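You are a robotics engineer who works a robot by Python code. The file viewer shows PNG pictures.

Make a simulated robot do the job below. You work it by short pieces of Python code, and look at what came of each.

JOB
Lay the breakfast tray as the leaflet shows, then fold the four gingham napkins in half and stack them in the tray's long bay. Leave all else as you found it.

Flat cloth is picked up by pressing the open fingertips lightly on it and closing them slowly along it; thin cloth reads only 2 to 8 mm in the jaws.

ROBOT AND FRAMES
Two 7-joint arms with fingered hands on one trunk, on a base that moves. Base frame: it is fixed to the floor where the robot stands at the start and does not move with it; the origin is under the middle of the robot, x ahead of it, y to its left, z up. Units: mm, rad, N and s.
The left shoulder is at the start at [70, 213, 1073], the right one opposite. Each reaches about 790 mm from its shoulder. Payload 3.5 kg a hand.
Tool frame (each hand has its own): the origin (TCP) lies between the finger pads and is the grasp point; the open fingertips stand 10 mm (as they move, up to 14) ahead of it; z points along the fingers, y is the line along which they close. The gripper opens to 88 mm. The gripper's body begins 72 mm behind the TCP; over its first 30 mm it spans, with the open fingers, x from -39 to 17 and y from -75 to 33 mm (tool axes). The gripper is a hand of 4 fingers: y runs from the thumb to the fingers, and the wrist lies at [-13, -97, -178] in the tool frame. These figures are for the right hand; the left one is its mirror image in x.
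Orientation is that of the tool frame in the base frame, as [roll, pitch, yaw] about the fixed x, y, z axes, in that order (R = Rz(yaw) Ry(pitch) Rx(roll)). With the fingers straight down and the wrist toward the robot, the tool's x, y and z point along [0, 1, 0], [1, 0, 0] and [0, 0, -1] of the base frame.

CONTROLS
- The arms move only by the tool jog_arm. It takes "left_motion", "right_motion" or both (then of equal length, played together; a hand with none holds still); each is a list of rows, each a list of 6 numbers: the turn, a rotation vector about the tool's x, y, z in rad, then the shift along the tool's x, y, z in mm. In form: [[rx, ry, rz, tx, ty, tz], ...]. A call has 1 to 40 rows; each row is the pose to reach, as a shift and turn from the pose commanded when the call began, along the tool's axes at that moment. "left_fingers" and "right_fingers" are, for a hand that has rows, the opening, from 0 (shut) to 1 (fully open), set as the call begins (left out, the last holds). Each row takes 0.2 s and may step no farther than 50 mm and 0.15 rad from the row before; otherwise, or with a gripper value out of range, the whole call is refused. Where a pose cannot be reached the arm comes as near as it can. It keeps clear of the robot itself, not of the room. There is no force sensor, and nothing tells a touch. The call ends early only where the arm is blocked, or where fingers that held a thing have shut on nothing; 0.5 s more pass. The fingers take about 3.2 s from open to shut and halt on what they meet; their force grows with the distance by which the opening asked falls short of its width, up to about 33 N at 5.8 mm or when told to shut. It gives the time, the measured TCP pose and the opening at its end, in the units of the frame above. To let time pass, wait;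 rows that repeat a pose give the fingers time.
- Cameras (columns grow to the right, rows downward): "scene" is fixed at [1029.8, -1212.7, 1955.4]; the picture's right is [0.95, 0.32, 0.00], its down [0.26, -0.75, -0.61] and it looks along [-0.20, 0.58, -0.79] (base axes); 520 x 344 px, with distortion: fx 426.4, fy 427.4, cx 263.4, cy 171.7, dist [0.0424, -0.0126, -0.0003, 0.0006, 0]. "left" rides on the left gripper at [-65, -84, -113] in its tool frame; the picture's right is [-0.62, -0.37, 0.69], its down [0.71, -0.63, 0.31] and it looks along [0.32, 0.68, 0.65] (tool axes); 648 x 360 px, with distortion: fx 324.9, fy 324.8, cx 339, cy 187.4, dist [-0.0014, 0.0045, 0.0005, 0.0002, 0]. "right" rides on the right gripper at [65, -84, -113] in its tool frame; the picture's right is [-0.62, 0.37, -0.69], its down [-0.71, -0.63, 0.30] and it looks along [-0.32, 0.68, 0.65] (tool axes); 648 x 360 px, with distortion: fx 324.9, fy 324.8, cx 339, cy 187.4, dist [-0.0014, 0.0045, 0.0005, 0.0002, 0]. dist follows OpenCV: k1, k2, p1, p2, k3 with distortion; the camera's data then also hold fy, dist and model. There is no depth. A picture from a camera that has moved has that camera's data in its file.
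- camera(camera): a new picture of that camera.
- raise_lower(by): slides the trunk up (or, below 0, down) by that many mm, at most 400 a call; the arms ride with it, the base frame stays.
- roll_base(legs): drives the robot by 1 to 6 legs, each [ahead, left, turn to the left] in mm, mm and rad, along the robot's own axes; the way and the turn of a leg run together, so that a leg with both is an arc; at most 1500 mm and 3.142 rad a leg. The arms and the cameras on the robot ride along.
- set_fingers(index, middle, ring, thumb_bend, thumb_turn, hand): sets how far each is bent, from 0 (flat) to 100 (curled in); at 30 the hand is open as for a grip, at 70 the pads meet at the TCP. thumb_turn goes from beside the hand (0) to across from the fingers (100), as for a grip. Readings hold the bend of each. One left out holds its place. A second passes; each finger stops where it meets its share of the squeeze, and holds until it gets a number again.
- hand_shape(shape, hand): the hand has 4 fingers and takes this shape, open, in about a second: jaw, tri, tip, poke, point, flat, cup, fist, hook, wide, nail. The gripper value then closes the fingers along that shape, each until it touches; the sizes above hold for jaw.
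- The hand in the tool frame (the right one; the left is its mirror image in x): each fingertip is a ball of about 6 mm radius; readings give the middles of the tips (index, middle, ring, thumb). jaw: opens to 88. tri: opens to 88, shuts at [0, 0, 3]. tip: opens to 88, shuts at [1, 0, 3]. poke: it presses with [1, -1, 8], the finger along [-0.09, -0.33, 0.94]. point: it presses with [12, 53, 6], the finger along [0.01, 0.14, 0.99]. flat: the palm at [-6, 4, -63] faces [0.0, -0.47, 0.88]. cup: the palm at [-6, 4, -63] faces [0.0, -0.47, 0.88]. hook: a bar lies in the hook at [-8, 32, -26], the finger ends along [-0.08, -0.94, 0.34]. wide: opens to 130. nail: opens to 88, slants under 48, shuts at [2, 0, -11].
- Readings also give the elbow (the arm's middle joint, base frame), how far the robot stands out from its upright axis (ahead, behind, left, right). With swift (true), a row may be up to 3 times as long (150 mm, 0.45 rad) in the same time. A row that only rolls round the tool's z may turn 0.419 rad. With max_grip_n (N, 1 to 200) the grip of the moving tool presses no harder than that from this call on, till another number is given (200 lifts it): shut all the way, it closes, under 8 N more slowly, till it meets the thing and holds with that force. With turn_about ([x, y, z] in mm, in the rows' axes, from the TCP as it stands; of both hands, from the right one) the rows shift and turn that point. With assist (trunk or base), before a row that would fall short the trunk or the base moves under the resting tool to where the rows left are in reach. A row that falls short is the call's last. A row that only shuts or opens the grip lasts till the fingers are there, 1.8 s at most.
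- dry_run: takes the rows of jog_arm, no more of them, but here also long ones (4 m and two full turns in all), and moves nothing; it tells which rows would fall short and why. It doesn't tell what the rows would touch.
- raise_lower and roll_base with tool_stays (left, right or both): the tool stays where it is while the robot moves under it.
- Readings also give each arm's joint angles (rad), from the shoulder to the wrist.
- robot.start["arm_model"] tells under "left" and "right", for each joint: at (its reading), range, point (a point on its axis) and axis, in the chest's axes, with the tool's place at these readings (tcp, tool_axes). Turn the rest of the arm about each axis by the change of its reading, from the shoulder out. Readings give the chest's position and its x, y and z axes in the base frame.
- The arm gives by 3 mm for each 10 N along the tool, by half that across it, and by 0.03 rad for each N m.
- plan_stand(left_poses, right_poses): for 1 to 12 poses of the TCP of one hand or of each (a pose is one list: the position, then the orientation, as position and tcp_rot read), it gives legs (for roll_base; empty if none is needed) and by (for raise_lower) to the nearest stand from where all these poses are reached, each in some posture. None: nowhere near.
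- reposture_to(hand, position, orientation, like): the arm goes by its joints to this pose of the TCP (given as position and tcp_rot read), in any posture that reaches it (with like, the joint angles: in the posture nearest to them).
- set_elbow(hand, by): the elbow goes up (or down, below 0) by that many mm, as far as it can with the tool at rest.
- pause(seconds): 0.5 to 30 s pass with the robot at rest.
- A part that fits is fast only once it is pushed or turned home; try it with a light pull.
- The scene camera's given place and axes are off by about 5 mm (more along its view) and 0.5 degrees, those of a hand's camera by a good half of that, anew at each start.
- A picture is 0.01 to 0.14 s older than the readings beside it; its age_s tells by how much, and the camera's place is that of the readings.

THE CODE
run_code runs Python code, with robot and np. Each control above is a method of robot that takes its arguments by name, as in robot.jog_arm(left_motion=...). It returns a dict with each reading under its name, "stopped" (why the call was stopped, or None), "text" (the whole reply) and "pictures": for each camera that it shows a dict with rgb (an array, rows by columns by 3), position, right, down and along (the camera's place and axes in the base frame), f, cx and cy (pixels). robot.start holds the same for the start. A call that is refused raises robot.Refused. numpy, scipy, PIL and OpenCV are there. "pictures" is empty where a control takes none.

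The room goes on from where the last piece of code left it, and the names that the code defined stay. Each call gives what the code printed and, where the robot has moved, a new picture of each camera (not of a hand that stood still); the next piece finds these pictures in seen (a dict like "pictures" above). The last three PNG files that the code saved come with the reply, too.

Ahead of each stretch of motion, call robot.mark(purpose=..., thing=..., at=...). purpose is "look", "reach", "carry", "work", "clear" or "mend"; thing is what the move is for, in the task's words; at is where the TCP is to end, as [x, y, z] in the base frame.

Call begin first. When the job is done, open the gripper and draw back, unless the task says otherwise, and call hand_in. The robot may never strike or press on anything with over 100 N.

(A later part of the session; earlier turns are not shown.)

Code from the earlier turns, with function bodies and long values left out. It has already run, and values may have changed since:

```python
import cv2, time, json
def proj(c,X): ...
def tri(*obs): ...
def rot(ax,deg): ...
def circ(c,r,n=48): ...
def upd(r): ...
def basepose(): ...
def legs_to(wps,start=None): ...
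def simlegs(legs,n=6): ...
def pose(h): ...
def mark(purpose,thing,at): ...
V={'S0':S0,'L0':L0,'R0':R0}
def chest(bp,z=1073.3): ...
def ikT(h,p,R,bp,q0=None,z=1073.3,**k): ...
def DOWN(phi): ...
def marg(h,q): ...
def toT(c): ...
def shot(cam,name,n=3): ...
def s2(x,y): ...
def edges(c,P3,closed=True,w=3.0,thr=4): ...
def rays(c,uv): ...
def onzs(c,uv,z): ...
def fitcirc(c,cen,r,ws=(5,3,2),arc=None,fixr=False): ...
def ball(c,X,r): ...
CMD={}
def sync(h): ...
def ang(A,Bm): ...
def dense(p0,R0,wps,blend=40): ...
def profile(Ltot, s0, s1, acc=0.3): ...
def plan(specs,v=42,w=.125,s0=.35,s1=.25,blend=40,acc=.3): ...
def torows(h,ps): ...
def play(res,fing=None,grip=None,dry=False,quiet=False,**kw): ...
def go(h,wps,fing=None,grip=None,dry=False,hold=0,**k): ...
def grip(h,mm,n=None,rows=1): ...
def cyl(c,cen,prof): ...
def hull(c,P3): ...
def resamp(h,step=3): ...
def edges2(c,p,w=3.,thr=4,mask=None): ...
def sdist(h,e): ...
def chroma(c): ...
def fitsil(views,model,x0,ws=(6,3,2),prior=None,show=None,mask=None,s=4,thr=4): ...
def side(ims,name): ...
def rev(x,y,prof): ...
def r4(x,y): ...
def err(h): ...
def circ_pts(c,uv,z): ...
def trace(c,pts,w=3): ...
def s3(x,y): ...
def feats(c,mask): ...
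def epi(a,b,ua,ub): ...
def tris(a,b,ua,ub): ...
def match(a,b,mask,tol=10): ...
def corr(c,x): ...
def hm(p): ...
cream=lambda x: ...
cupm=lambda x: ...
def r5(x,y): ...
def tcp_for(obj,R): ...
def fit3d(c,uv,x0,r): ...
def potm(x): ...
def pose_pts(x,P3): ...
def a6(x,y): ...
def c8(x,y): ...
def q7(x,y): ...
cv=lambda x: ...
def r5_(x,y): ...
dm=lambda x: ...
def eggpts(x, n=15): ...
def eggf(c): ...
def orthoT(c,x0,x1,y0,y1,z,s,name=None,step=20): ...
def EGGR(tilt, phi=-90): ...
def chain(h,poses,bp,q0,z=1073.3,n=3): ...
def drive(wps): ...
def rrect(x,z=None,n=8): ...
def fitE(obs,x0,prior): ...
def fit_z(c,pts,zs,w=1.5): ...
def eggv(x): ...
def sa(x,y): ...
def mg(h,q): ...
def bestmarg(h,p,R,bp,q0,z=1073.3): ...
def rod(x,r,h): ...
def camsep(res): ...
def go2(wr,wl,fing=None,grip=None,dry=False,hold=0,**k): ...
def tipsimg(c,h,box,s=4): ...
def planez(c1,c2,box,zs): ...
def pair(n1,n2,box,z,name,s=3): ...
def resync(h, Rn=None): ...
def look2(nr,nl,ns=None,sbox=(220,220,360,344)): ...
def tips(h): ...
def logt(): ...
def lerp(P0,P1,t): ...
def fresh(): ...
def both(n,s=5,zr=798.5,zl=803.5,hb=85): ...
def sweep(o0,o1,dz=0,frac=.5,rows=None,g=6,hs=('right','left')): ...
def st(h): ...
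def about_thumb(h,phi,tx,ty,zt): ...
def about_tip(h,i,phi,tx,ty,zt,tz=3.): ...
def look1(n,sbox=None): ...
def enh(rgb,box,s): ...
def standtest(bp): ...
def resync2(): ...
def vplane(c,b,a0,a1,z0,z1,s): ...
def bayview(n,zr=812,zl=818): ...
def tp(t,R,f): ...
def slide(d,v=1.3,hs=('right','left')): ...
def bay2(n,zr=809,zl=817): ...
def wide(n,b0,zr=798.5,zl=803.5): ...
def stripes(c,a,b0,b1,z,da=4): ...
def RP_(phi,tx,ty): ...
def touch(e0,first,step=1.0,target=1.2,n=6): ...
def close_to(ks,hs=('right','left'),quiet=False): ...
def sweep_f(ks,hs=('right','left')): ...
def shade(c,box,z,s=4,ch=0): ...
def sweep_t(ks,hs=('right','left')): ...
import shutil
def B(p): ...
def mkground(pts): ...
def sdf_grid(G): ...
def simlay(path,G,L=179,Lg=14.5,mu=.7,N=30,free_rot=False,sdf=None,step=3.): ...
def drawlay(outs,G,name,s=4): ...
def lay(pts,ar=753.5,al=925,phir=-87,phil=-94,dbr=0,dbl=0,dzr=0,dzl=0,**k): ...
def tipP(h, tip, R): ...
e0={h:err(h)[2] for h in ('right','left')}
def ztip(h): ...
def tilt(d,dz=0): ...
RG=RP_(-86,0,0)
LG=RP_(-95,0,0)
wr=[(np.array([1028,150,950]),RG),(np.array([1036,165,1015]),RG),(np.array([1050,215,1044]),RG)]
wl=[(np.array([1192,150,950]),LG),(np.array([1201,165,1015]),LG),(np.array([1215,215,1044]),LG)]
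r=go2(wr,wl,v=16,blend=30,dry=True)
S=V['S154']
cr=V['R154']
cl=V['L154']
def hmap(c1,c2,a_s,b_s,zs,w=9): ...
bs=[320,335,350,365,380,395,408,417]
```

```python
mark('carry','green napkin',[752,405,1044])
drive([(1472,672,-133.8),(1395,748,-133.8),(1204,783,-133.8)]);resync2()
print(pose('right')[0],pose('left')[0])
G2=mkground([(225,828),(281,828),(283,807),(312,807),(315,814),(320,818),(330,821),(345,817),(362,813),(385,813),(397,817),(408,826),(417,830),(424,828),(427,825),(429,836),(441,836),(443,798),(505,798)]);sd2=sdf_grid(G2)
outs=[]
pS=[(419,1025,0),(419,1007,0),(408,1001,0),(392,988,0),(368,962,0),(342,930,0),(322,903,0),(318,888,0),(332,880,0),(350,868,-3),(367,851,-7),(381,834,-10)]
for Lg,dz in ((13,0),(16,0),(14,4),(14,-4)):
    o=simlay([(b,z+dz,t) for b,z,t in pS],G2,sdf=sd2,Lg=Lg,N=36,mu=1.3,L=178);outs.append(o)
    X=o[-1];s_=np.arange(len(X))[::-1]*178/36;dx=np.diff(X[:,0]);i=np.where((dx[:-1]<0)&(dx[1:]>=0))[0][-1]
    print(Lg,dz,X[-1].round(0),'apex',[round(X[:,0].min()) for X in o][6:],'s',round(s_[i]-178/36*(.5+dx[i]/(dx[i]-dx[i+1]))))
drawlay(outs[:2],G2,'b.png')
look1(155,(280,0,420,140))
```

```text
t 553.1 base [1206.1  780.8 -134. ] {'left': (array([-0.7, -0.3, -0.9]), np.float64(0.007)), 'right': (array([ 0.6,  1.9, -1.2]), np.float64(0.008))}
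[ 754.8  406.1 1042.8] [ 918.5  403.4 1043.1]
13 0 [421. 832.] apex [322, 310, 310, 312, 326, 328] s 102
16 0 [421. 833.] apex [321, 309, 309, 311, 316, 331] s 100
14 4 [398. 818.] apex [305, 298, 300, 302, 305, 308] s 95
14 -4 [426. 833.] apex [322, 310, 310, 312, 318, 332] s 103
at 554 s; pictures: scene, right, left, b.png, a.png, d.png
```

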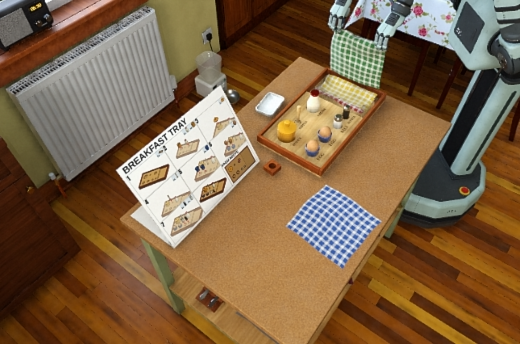

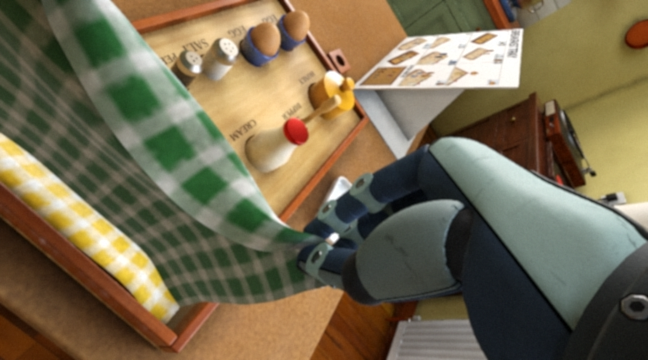

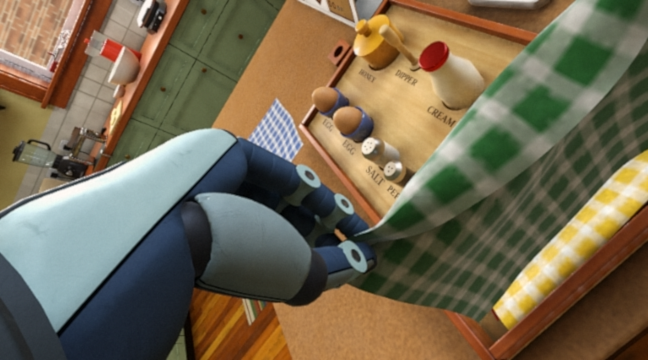

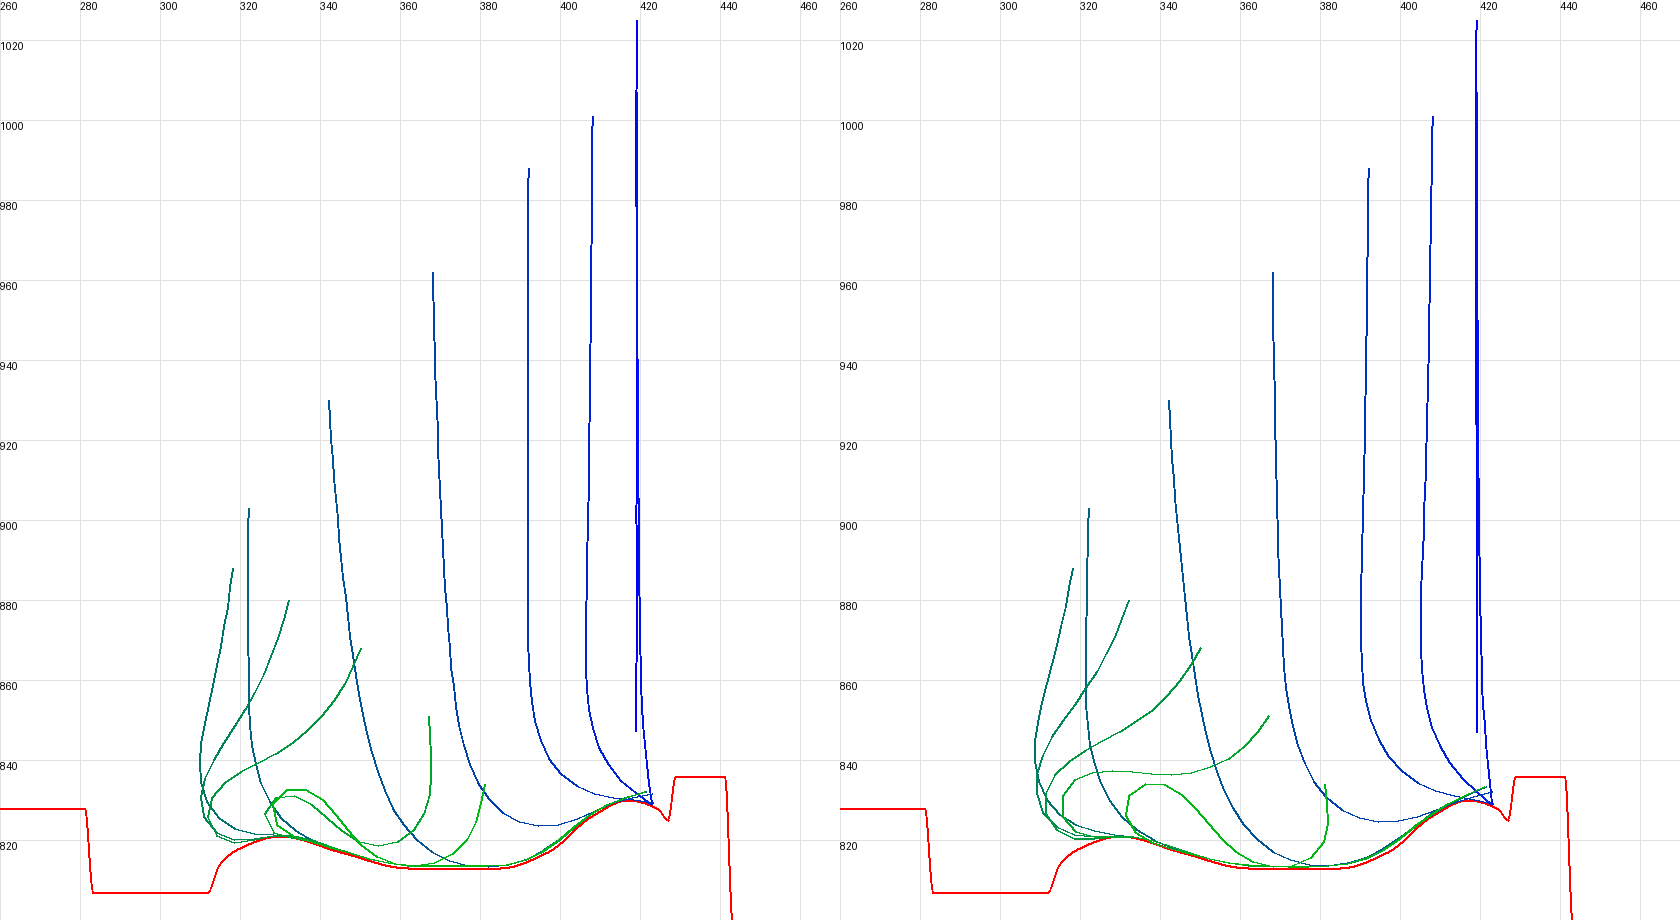

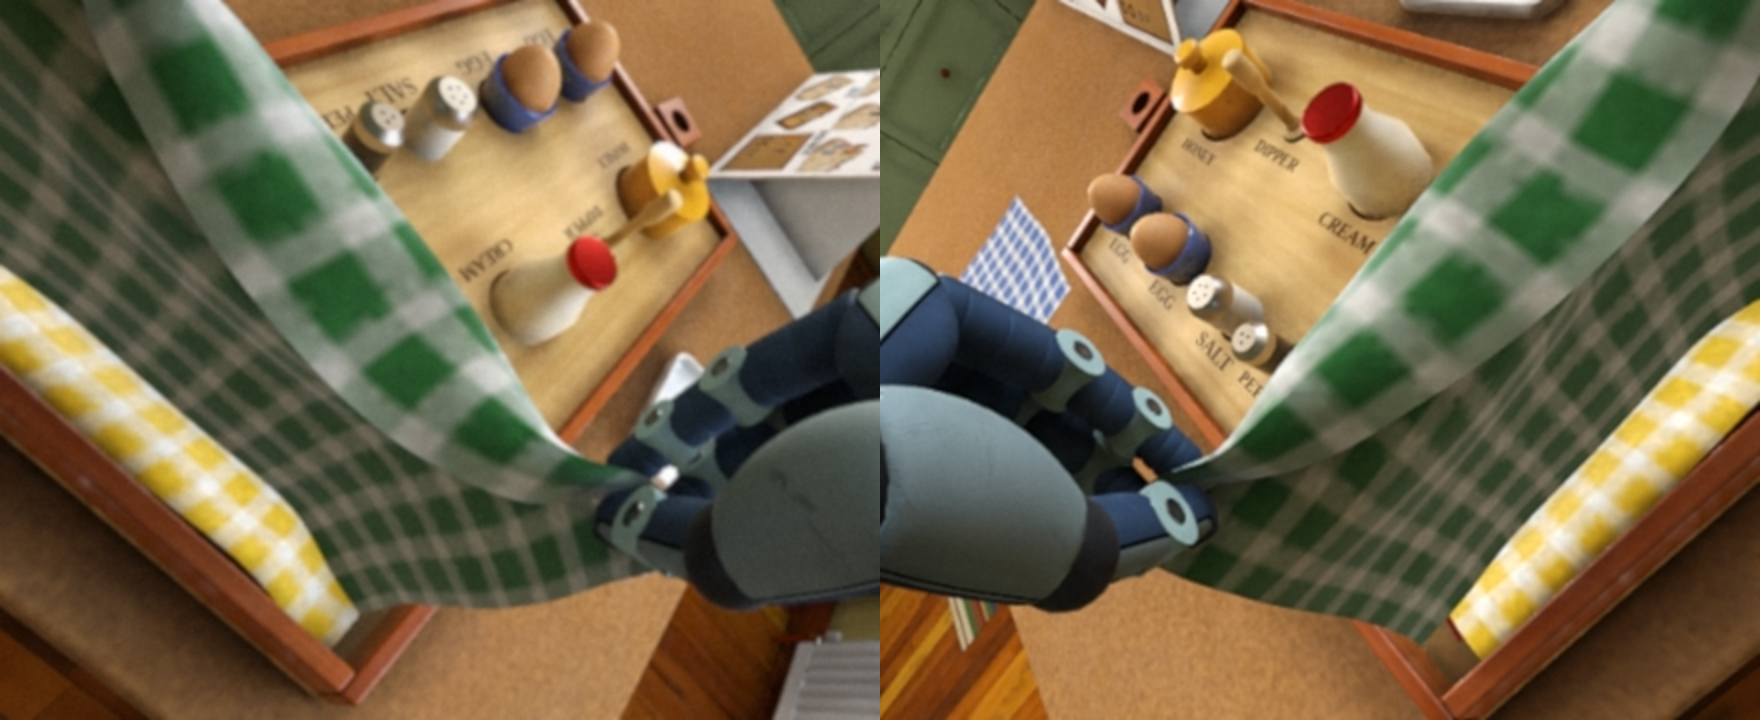

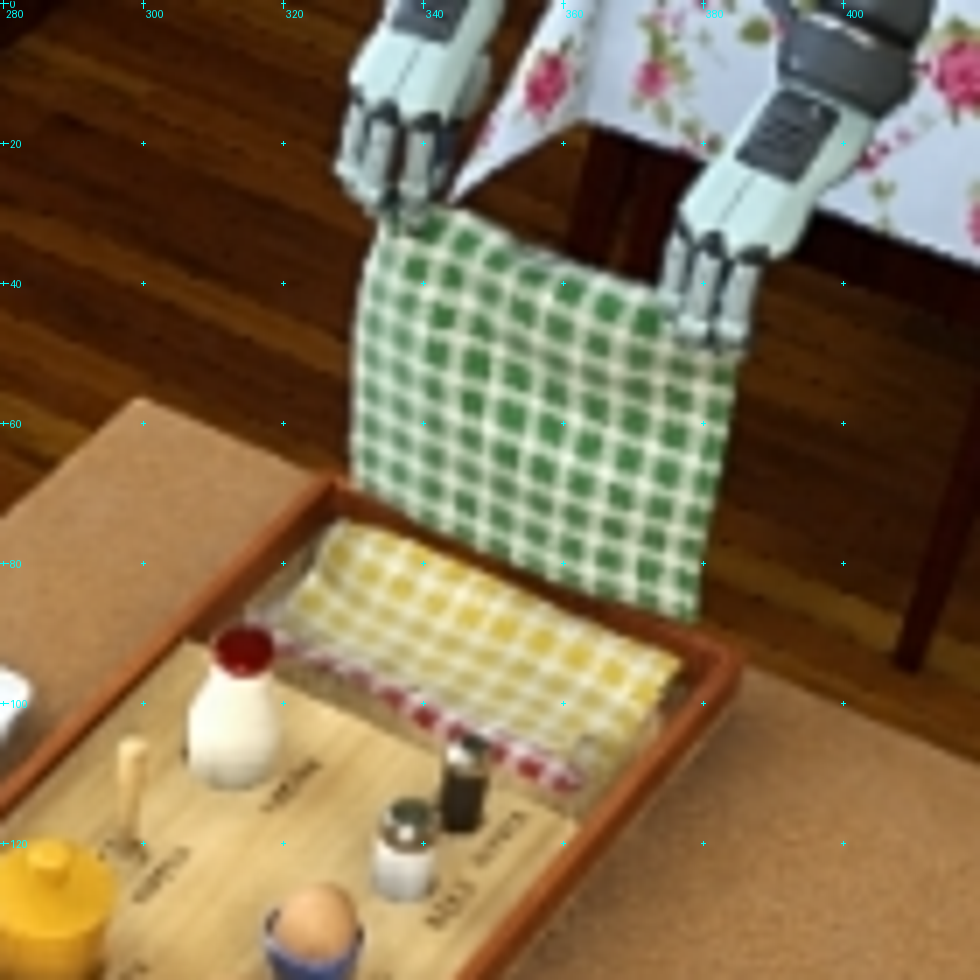

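```python
mark('work','green napkin',[753,350,945])
lay([(414,1028,0),(414,1009,0),(404,1002,0),(389,989,0),(366,964,0),(350,945,0)],ar=751,al=915.5,phir=-86,phil=-95,v=8,blend=6)
bay2(156,826,832);look1(156,(290,20,410,130))
```

```text
right t=558.2 at [751.2 349.4 943.7] err [ 0.2 -0.6 -1.3] rot err mrad [-3.2 -5.2  3.6] open 0.0
left t=558.2 at [914.2 350.1 942.9] err [-1.3  0.1 -2.1] rot err mrad [ 5.4 -2.5 -3.3] open 0.0
at 558 s; pictures: scene, right, left, b.png, a.png, d.png
```

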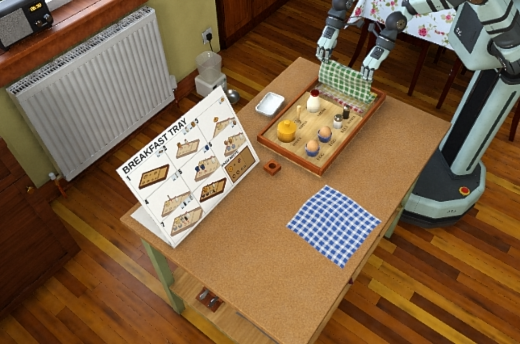

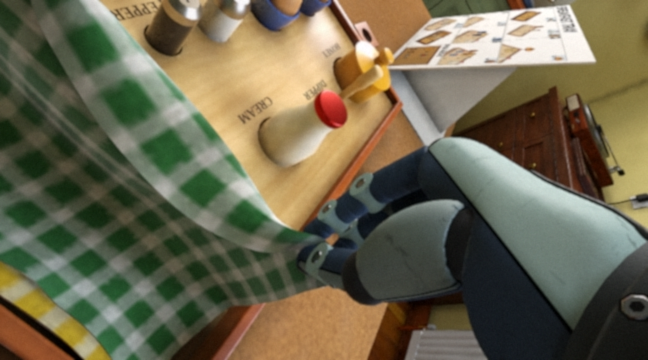

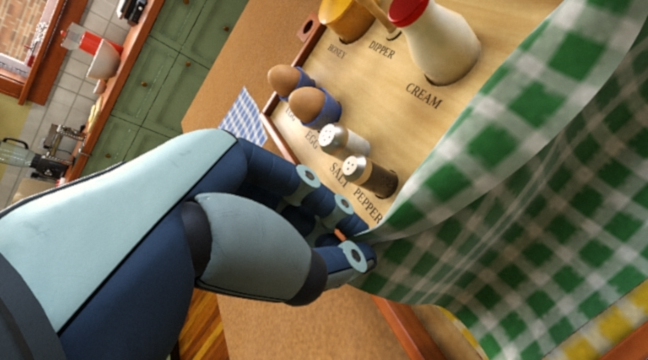

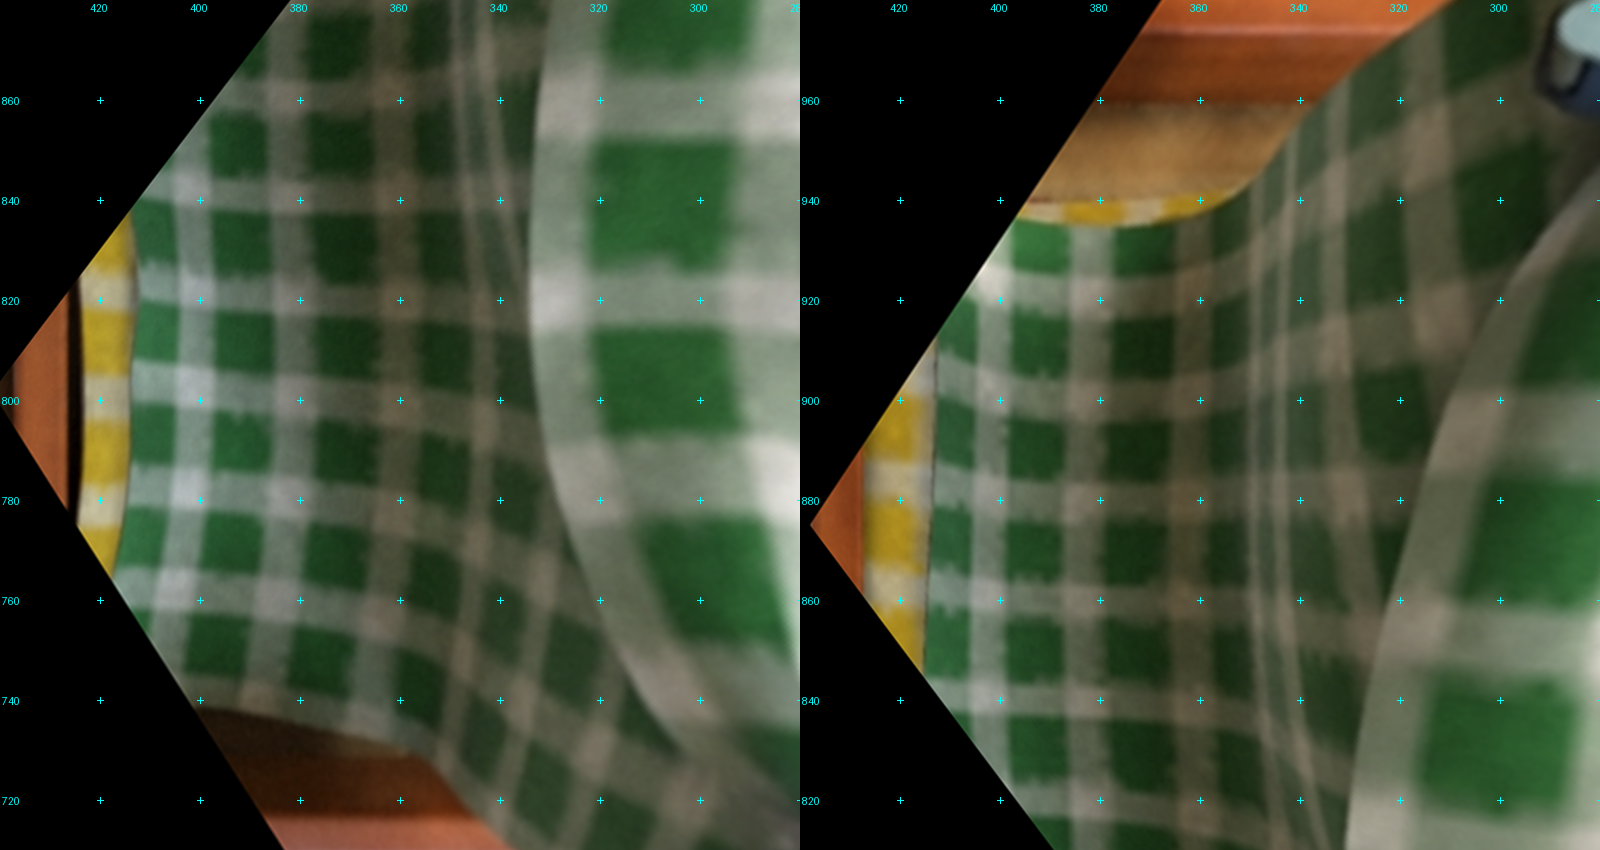

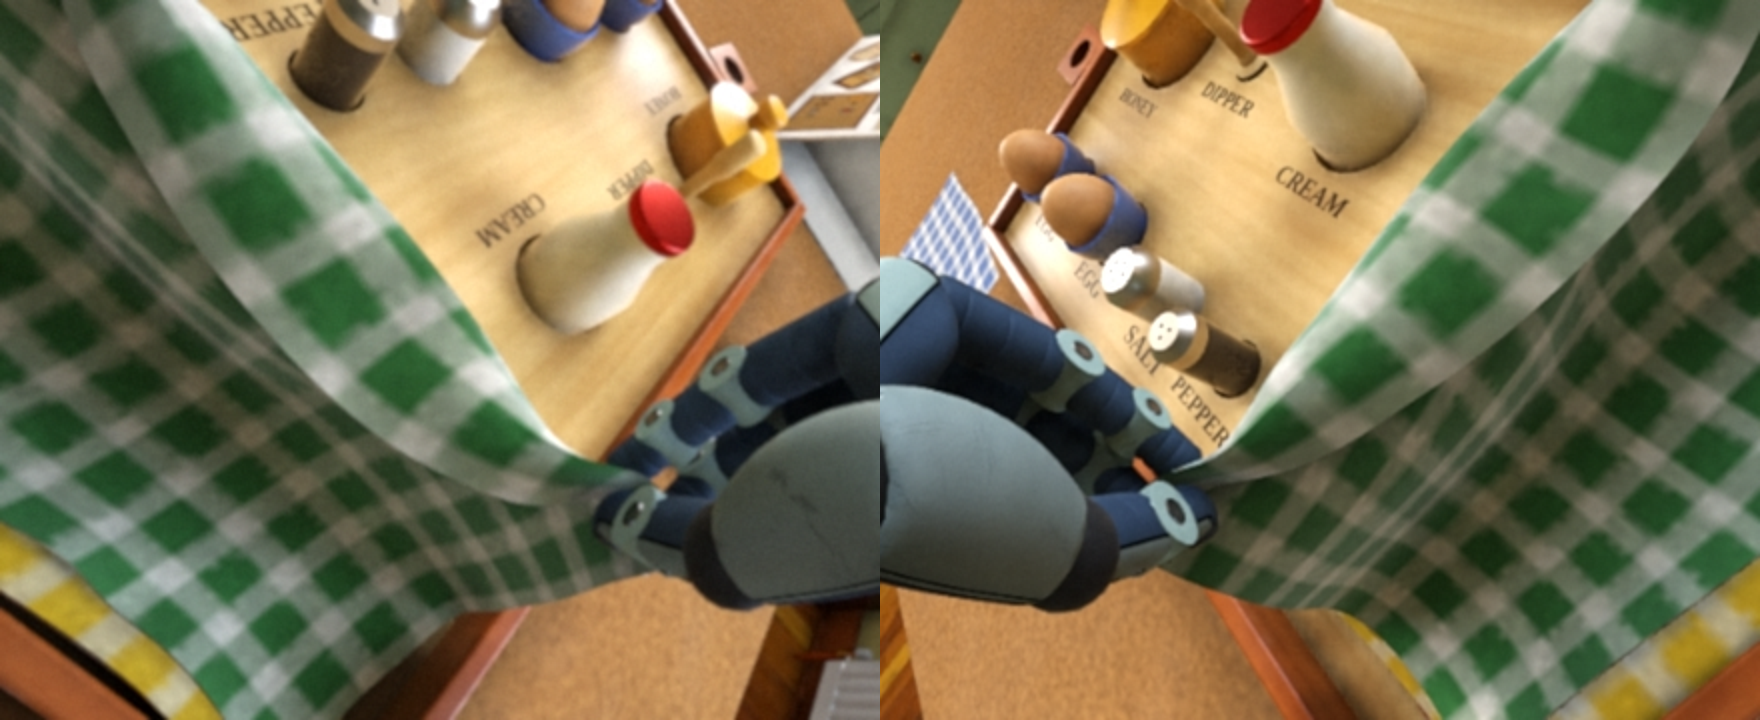

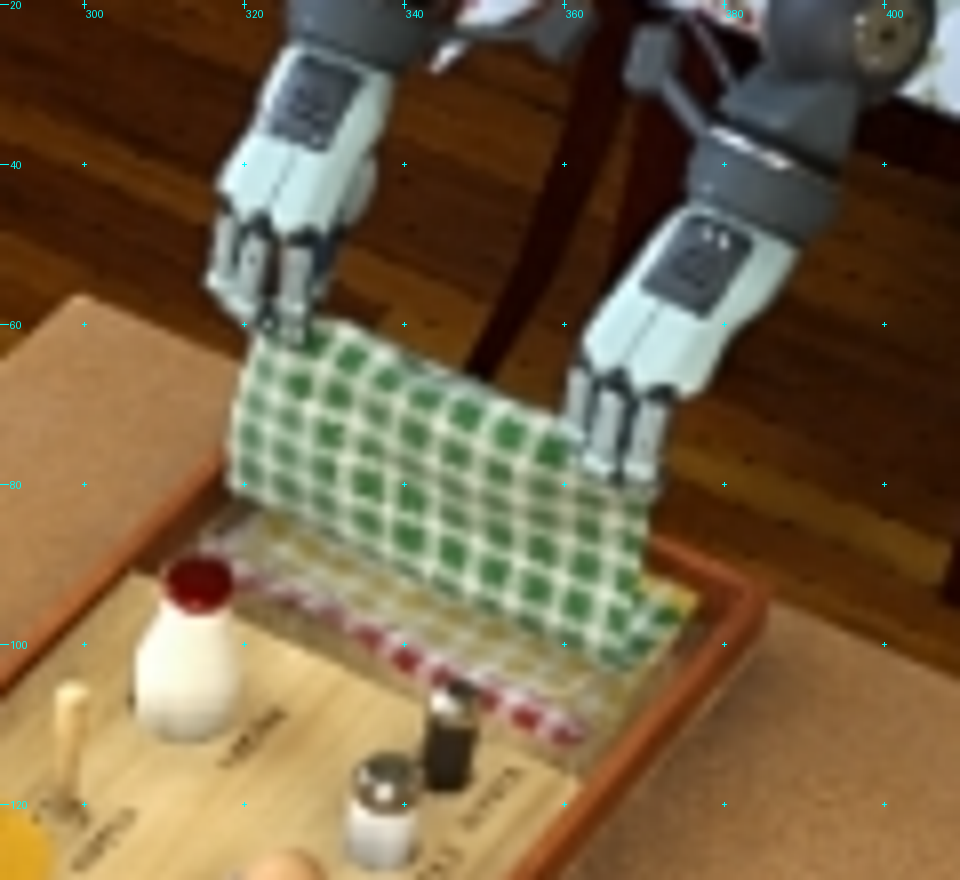

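```python
mark('work','green napkin',[760,366,860])
pts=[(329,919,0),(314,899,0),(313,890,0),(329,885,0),(348,875,2),(366,860,5)]
n=len(pts)
wr=[(np.array([751+9*(i+1)/n,b+2,z]),RP_(-86,t,0)) for i,(b,z,t) in enumerate(pts)]
wl=[(np.array([915.5+9.5*(i+1)/n,b-1,z]),RP_(-95,t,0)) for i,(b,z,t) in enumerate(pts)]
r=go2(wr,wl,v=8,blend=8,dry=True)
if 'every row is in reach' in r['text']:
    go2(wr,wl,v=8,blend=8)
    bay2(157,826,832);look1(157,(290,30,410,130))
```

```text
19 rows: every row is in reach
left fingertips at the last pose, as now bent (base frame): [[984.0, 69.0, 856.0], [998.0, 65.0, 857.0], [1012.0, 61.0, 862.0], [993.0, 79.0, 857.0]]
right fingertips at the last pose, as now bent (base frame): [[840.0, 115.0, 855.0], [826.0, 122.0, 858.0], [813.0, 125.0, 862.0], [837.0, 127.0, 857.0]]
right t=562.7 at [759.9 367.1 858.1] err [-0.1 -0.9 -1.9] rot err mrad [-3.5 -2.3  6.6] open 0.0
left t=562.7 at [923.6 365.6 858.4] err [-1.4  0.6 -1.6] rot err mrad [ 3.3 -0.3 -2.3] open 0.0
at 563 s; pictures: scene, right, left, b.png, a.png, d.png
```

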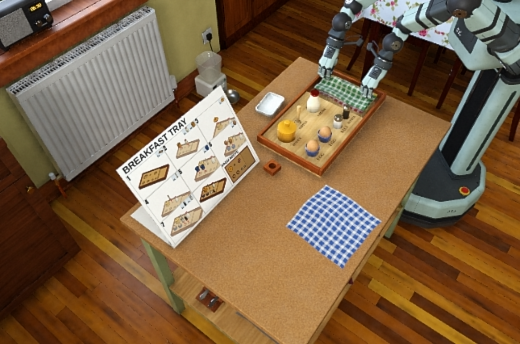

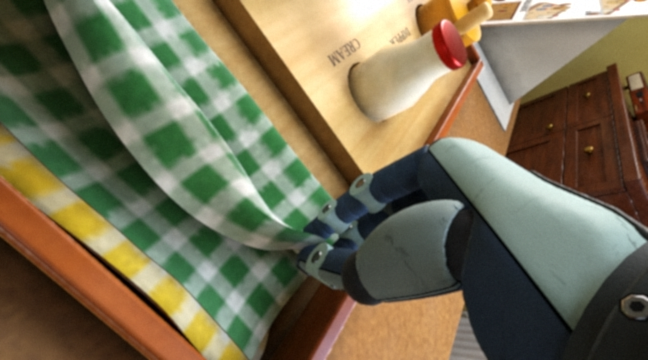

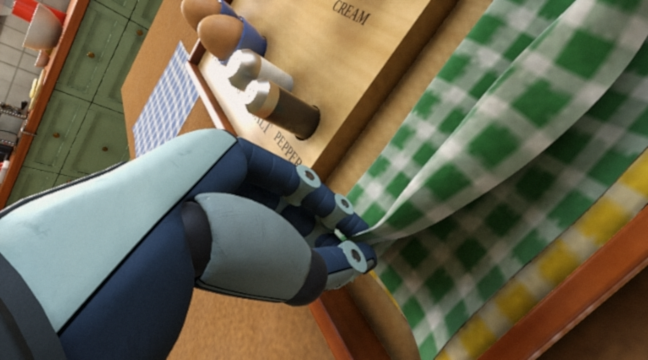

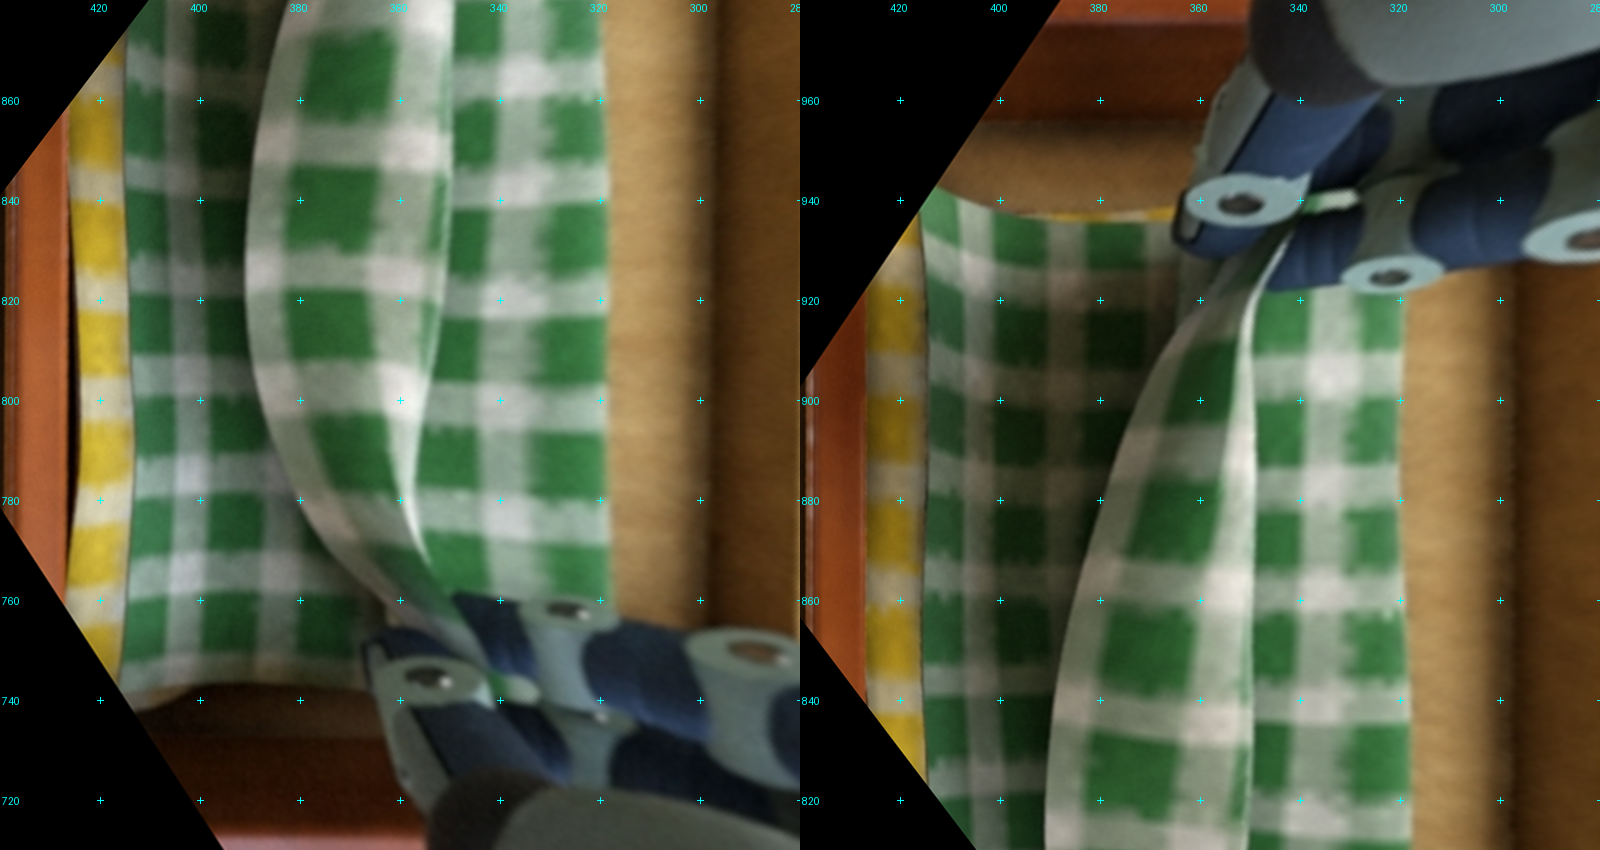

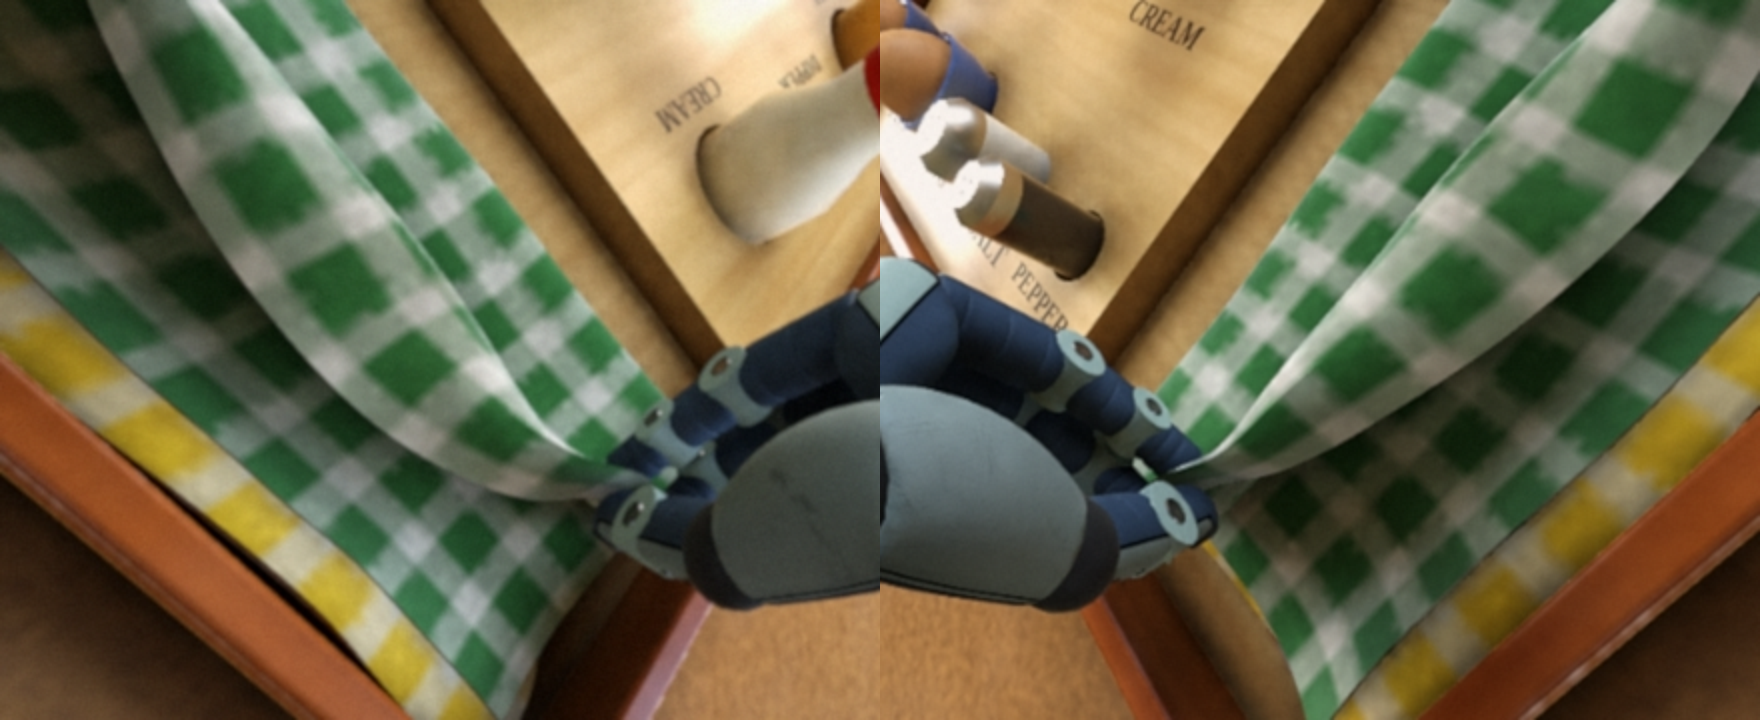

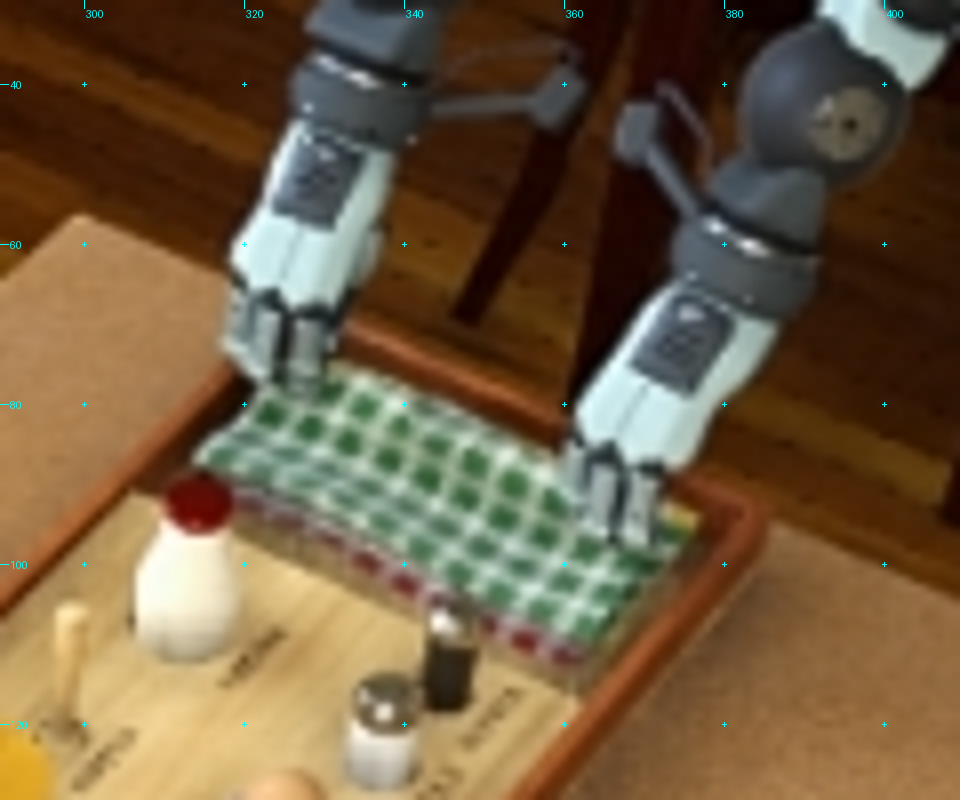

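```python
wr=[(np.array([761,377,849]),RP_(-86,8,0)),(np.array([762,383,839]),RP_(-86,10,0))]
wl=[(np.array([926,375,849]),RP_(-95,8,0)),(np.array([927,381,839]),RP_(-95,10,0))]
go2(wr,wl,v=6,blend=6)
bay2(158,826,832);shutil.copy('b.png','c.png')
mark('clear','green napkin',[762,380,898])
play({h:[CMD[h]] for h in ('right','left')},fing=26,grip=30)
wr=[(np.array([762,384,865]),RP_(-85,11,1)),(np.array([763,384,898]),RP_(-84,12,3))]
wl=[(np.array([927,382,865]),RP_(-95,11,-1)),(np.array([927,382,898]),RP_(-96,12,-3))]
go2(wr,wl,v=12,blend=10)
bay2(159,826,832);look1(159)
```

```text
right t=564.5 at [761.5 382.1 837.4] err [-0.5 -0.9 -1.6] rot err mrad [-4.9 -0.4  6.6] open 0.0
left t=564.5 at [925.9 382.3 837.7] err [-1.1  1.3 -1.3] rot err mrad [ 6.6 -5.6  0.7] open 0.0
right t=565.6 at [761.4 381.8 837.6] err [-0.6 -1.2 -1.4] rot err mrad [-4.9 -0.4  6.6] open 26.9
left t=565.6 at [925.7 382.2 837.8] err [-1.3  1.2 -1.2] rot err mrad [ 6.6 -5.6  0.7] open 26.6
right t=567.8 at [762.5 382.6 896.3] err [-0.5 -1.4 -1.7] rot err mrad [-1.7 -4.   9.5] open 26.6
left t=567.8 at [925.8 382.6 896.2] err [-1.2  0.6 -1.8] rot err mrad [ 2.8 -0.5  0.1] open 26.6
at 568 s; pictures: scene, right, left, c.png, b.png, a.png
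```

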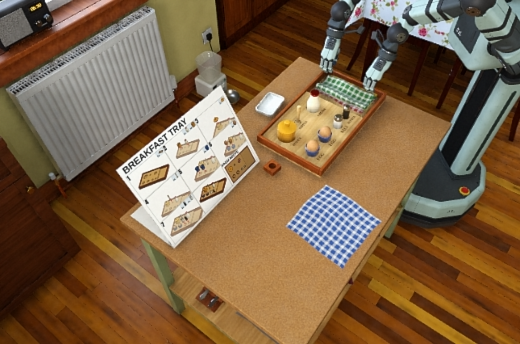

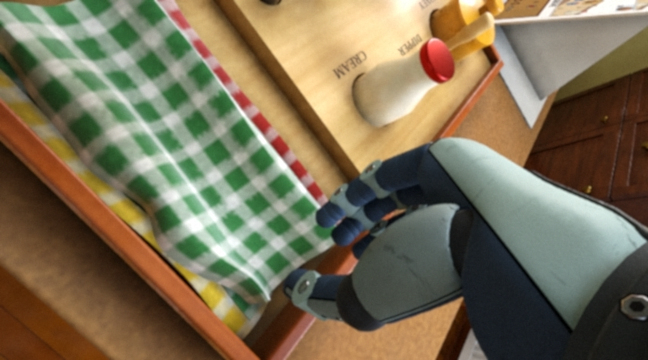

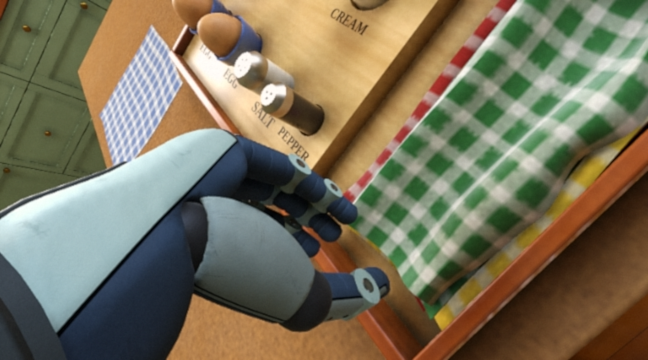

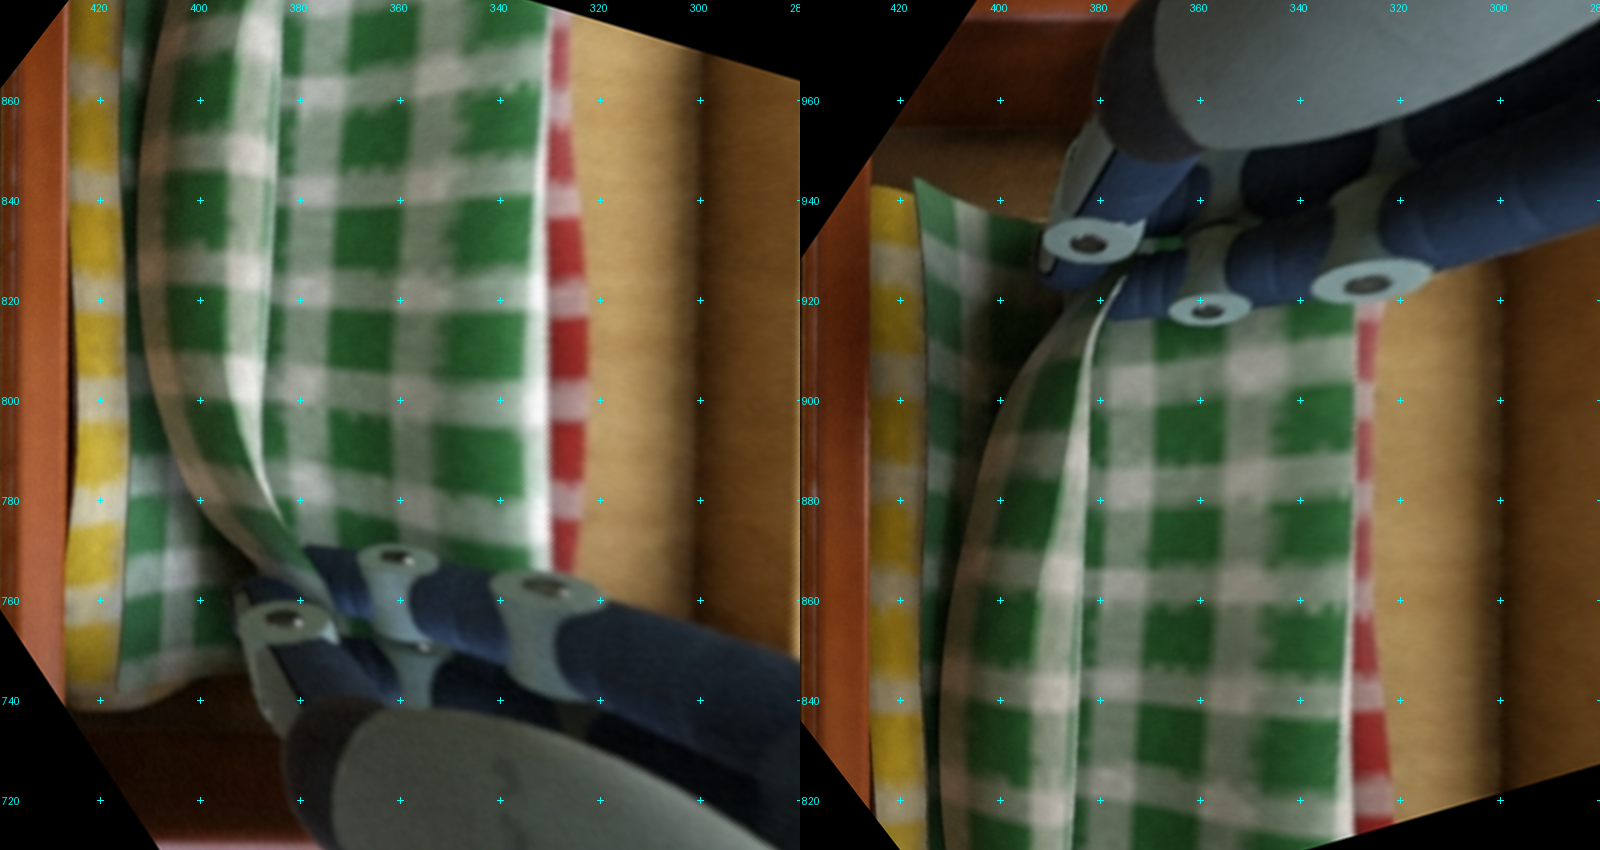

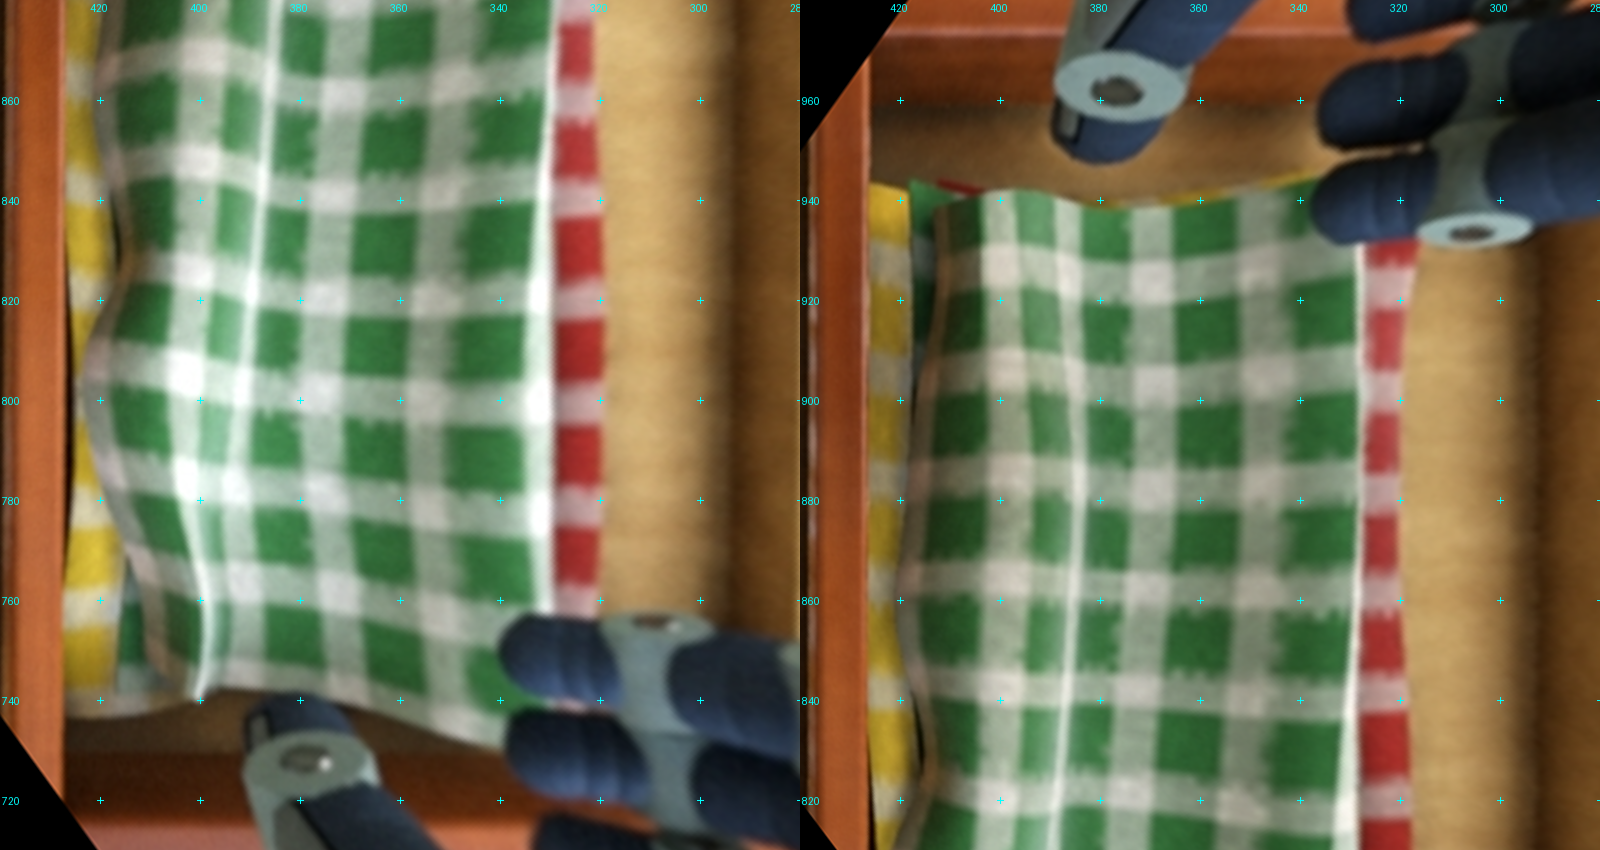

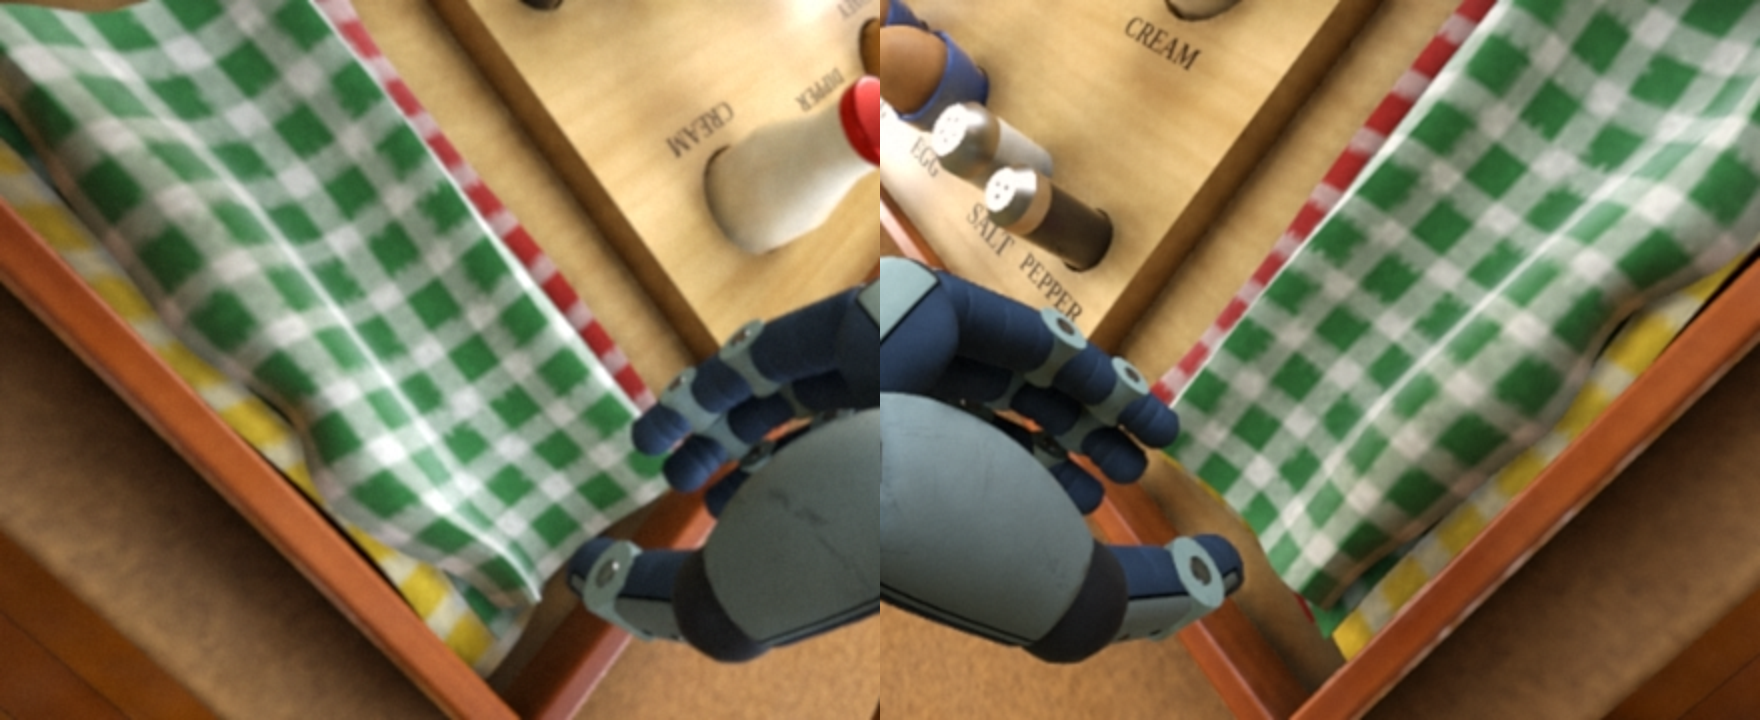

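```python
Rr=RP_(-82,18,5);Rl=RP_(-96,18,-5)
mark('work','green napkin (smooth)',[780,365,822])
wr=[tipP('right',[770,372,850],Rr),tipP('right',[770,370,820],Rr)]
wl=[tipP('left',[922,370,850],Rl),tipP('left',[922,368,820],Rl)]
go2(wr,wl,v=11,blend=8,fing=2,grip=12)
e0={h:err(h)[2] for h in ('right','left')};print(e0)
touch(e0,{'right':2.5,'left':2.0},step=1.0,target=0.6)
slide({'right':[0,-14,0],'left':[0,-14,0]},1.2)
bay2(160,822,828);look1(160)
```

```text
Traceback (most recent call last):
  File "code234", line 5, in <module>
    go2(wr,wl,v=11,blend=8,fing=2,grip=12)
    ~~~^^^^^^^^^^^^^^^^^^^^^^^^^^^^^^^^^^^
  File "code98", line 5, in go2
    if camsep(res)<42: raise Exception('cameras too near %.0f'%camsep(res))
                       ^^^^^^^^^^^^^^^^^^^^^^^^^^^^^^^^^^^^^^^^^^^^^^^^^^^^
Exception: cameras too near 38
at 568 s; pictures: none, as the robot has not moved
```

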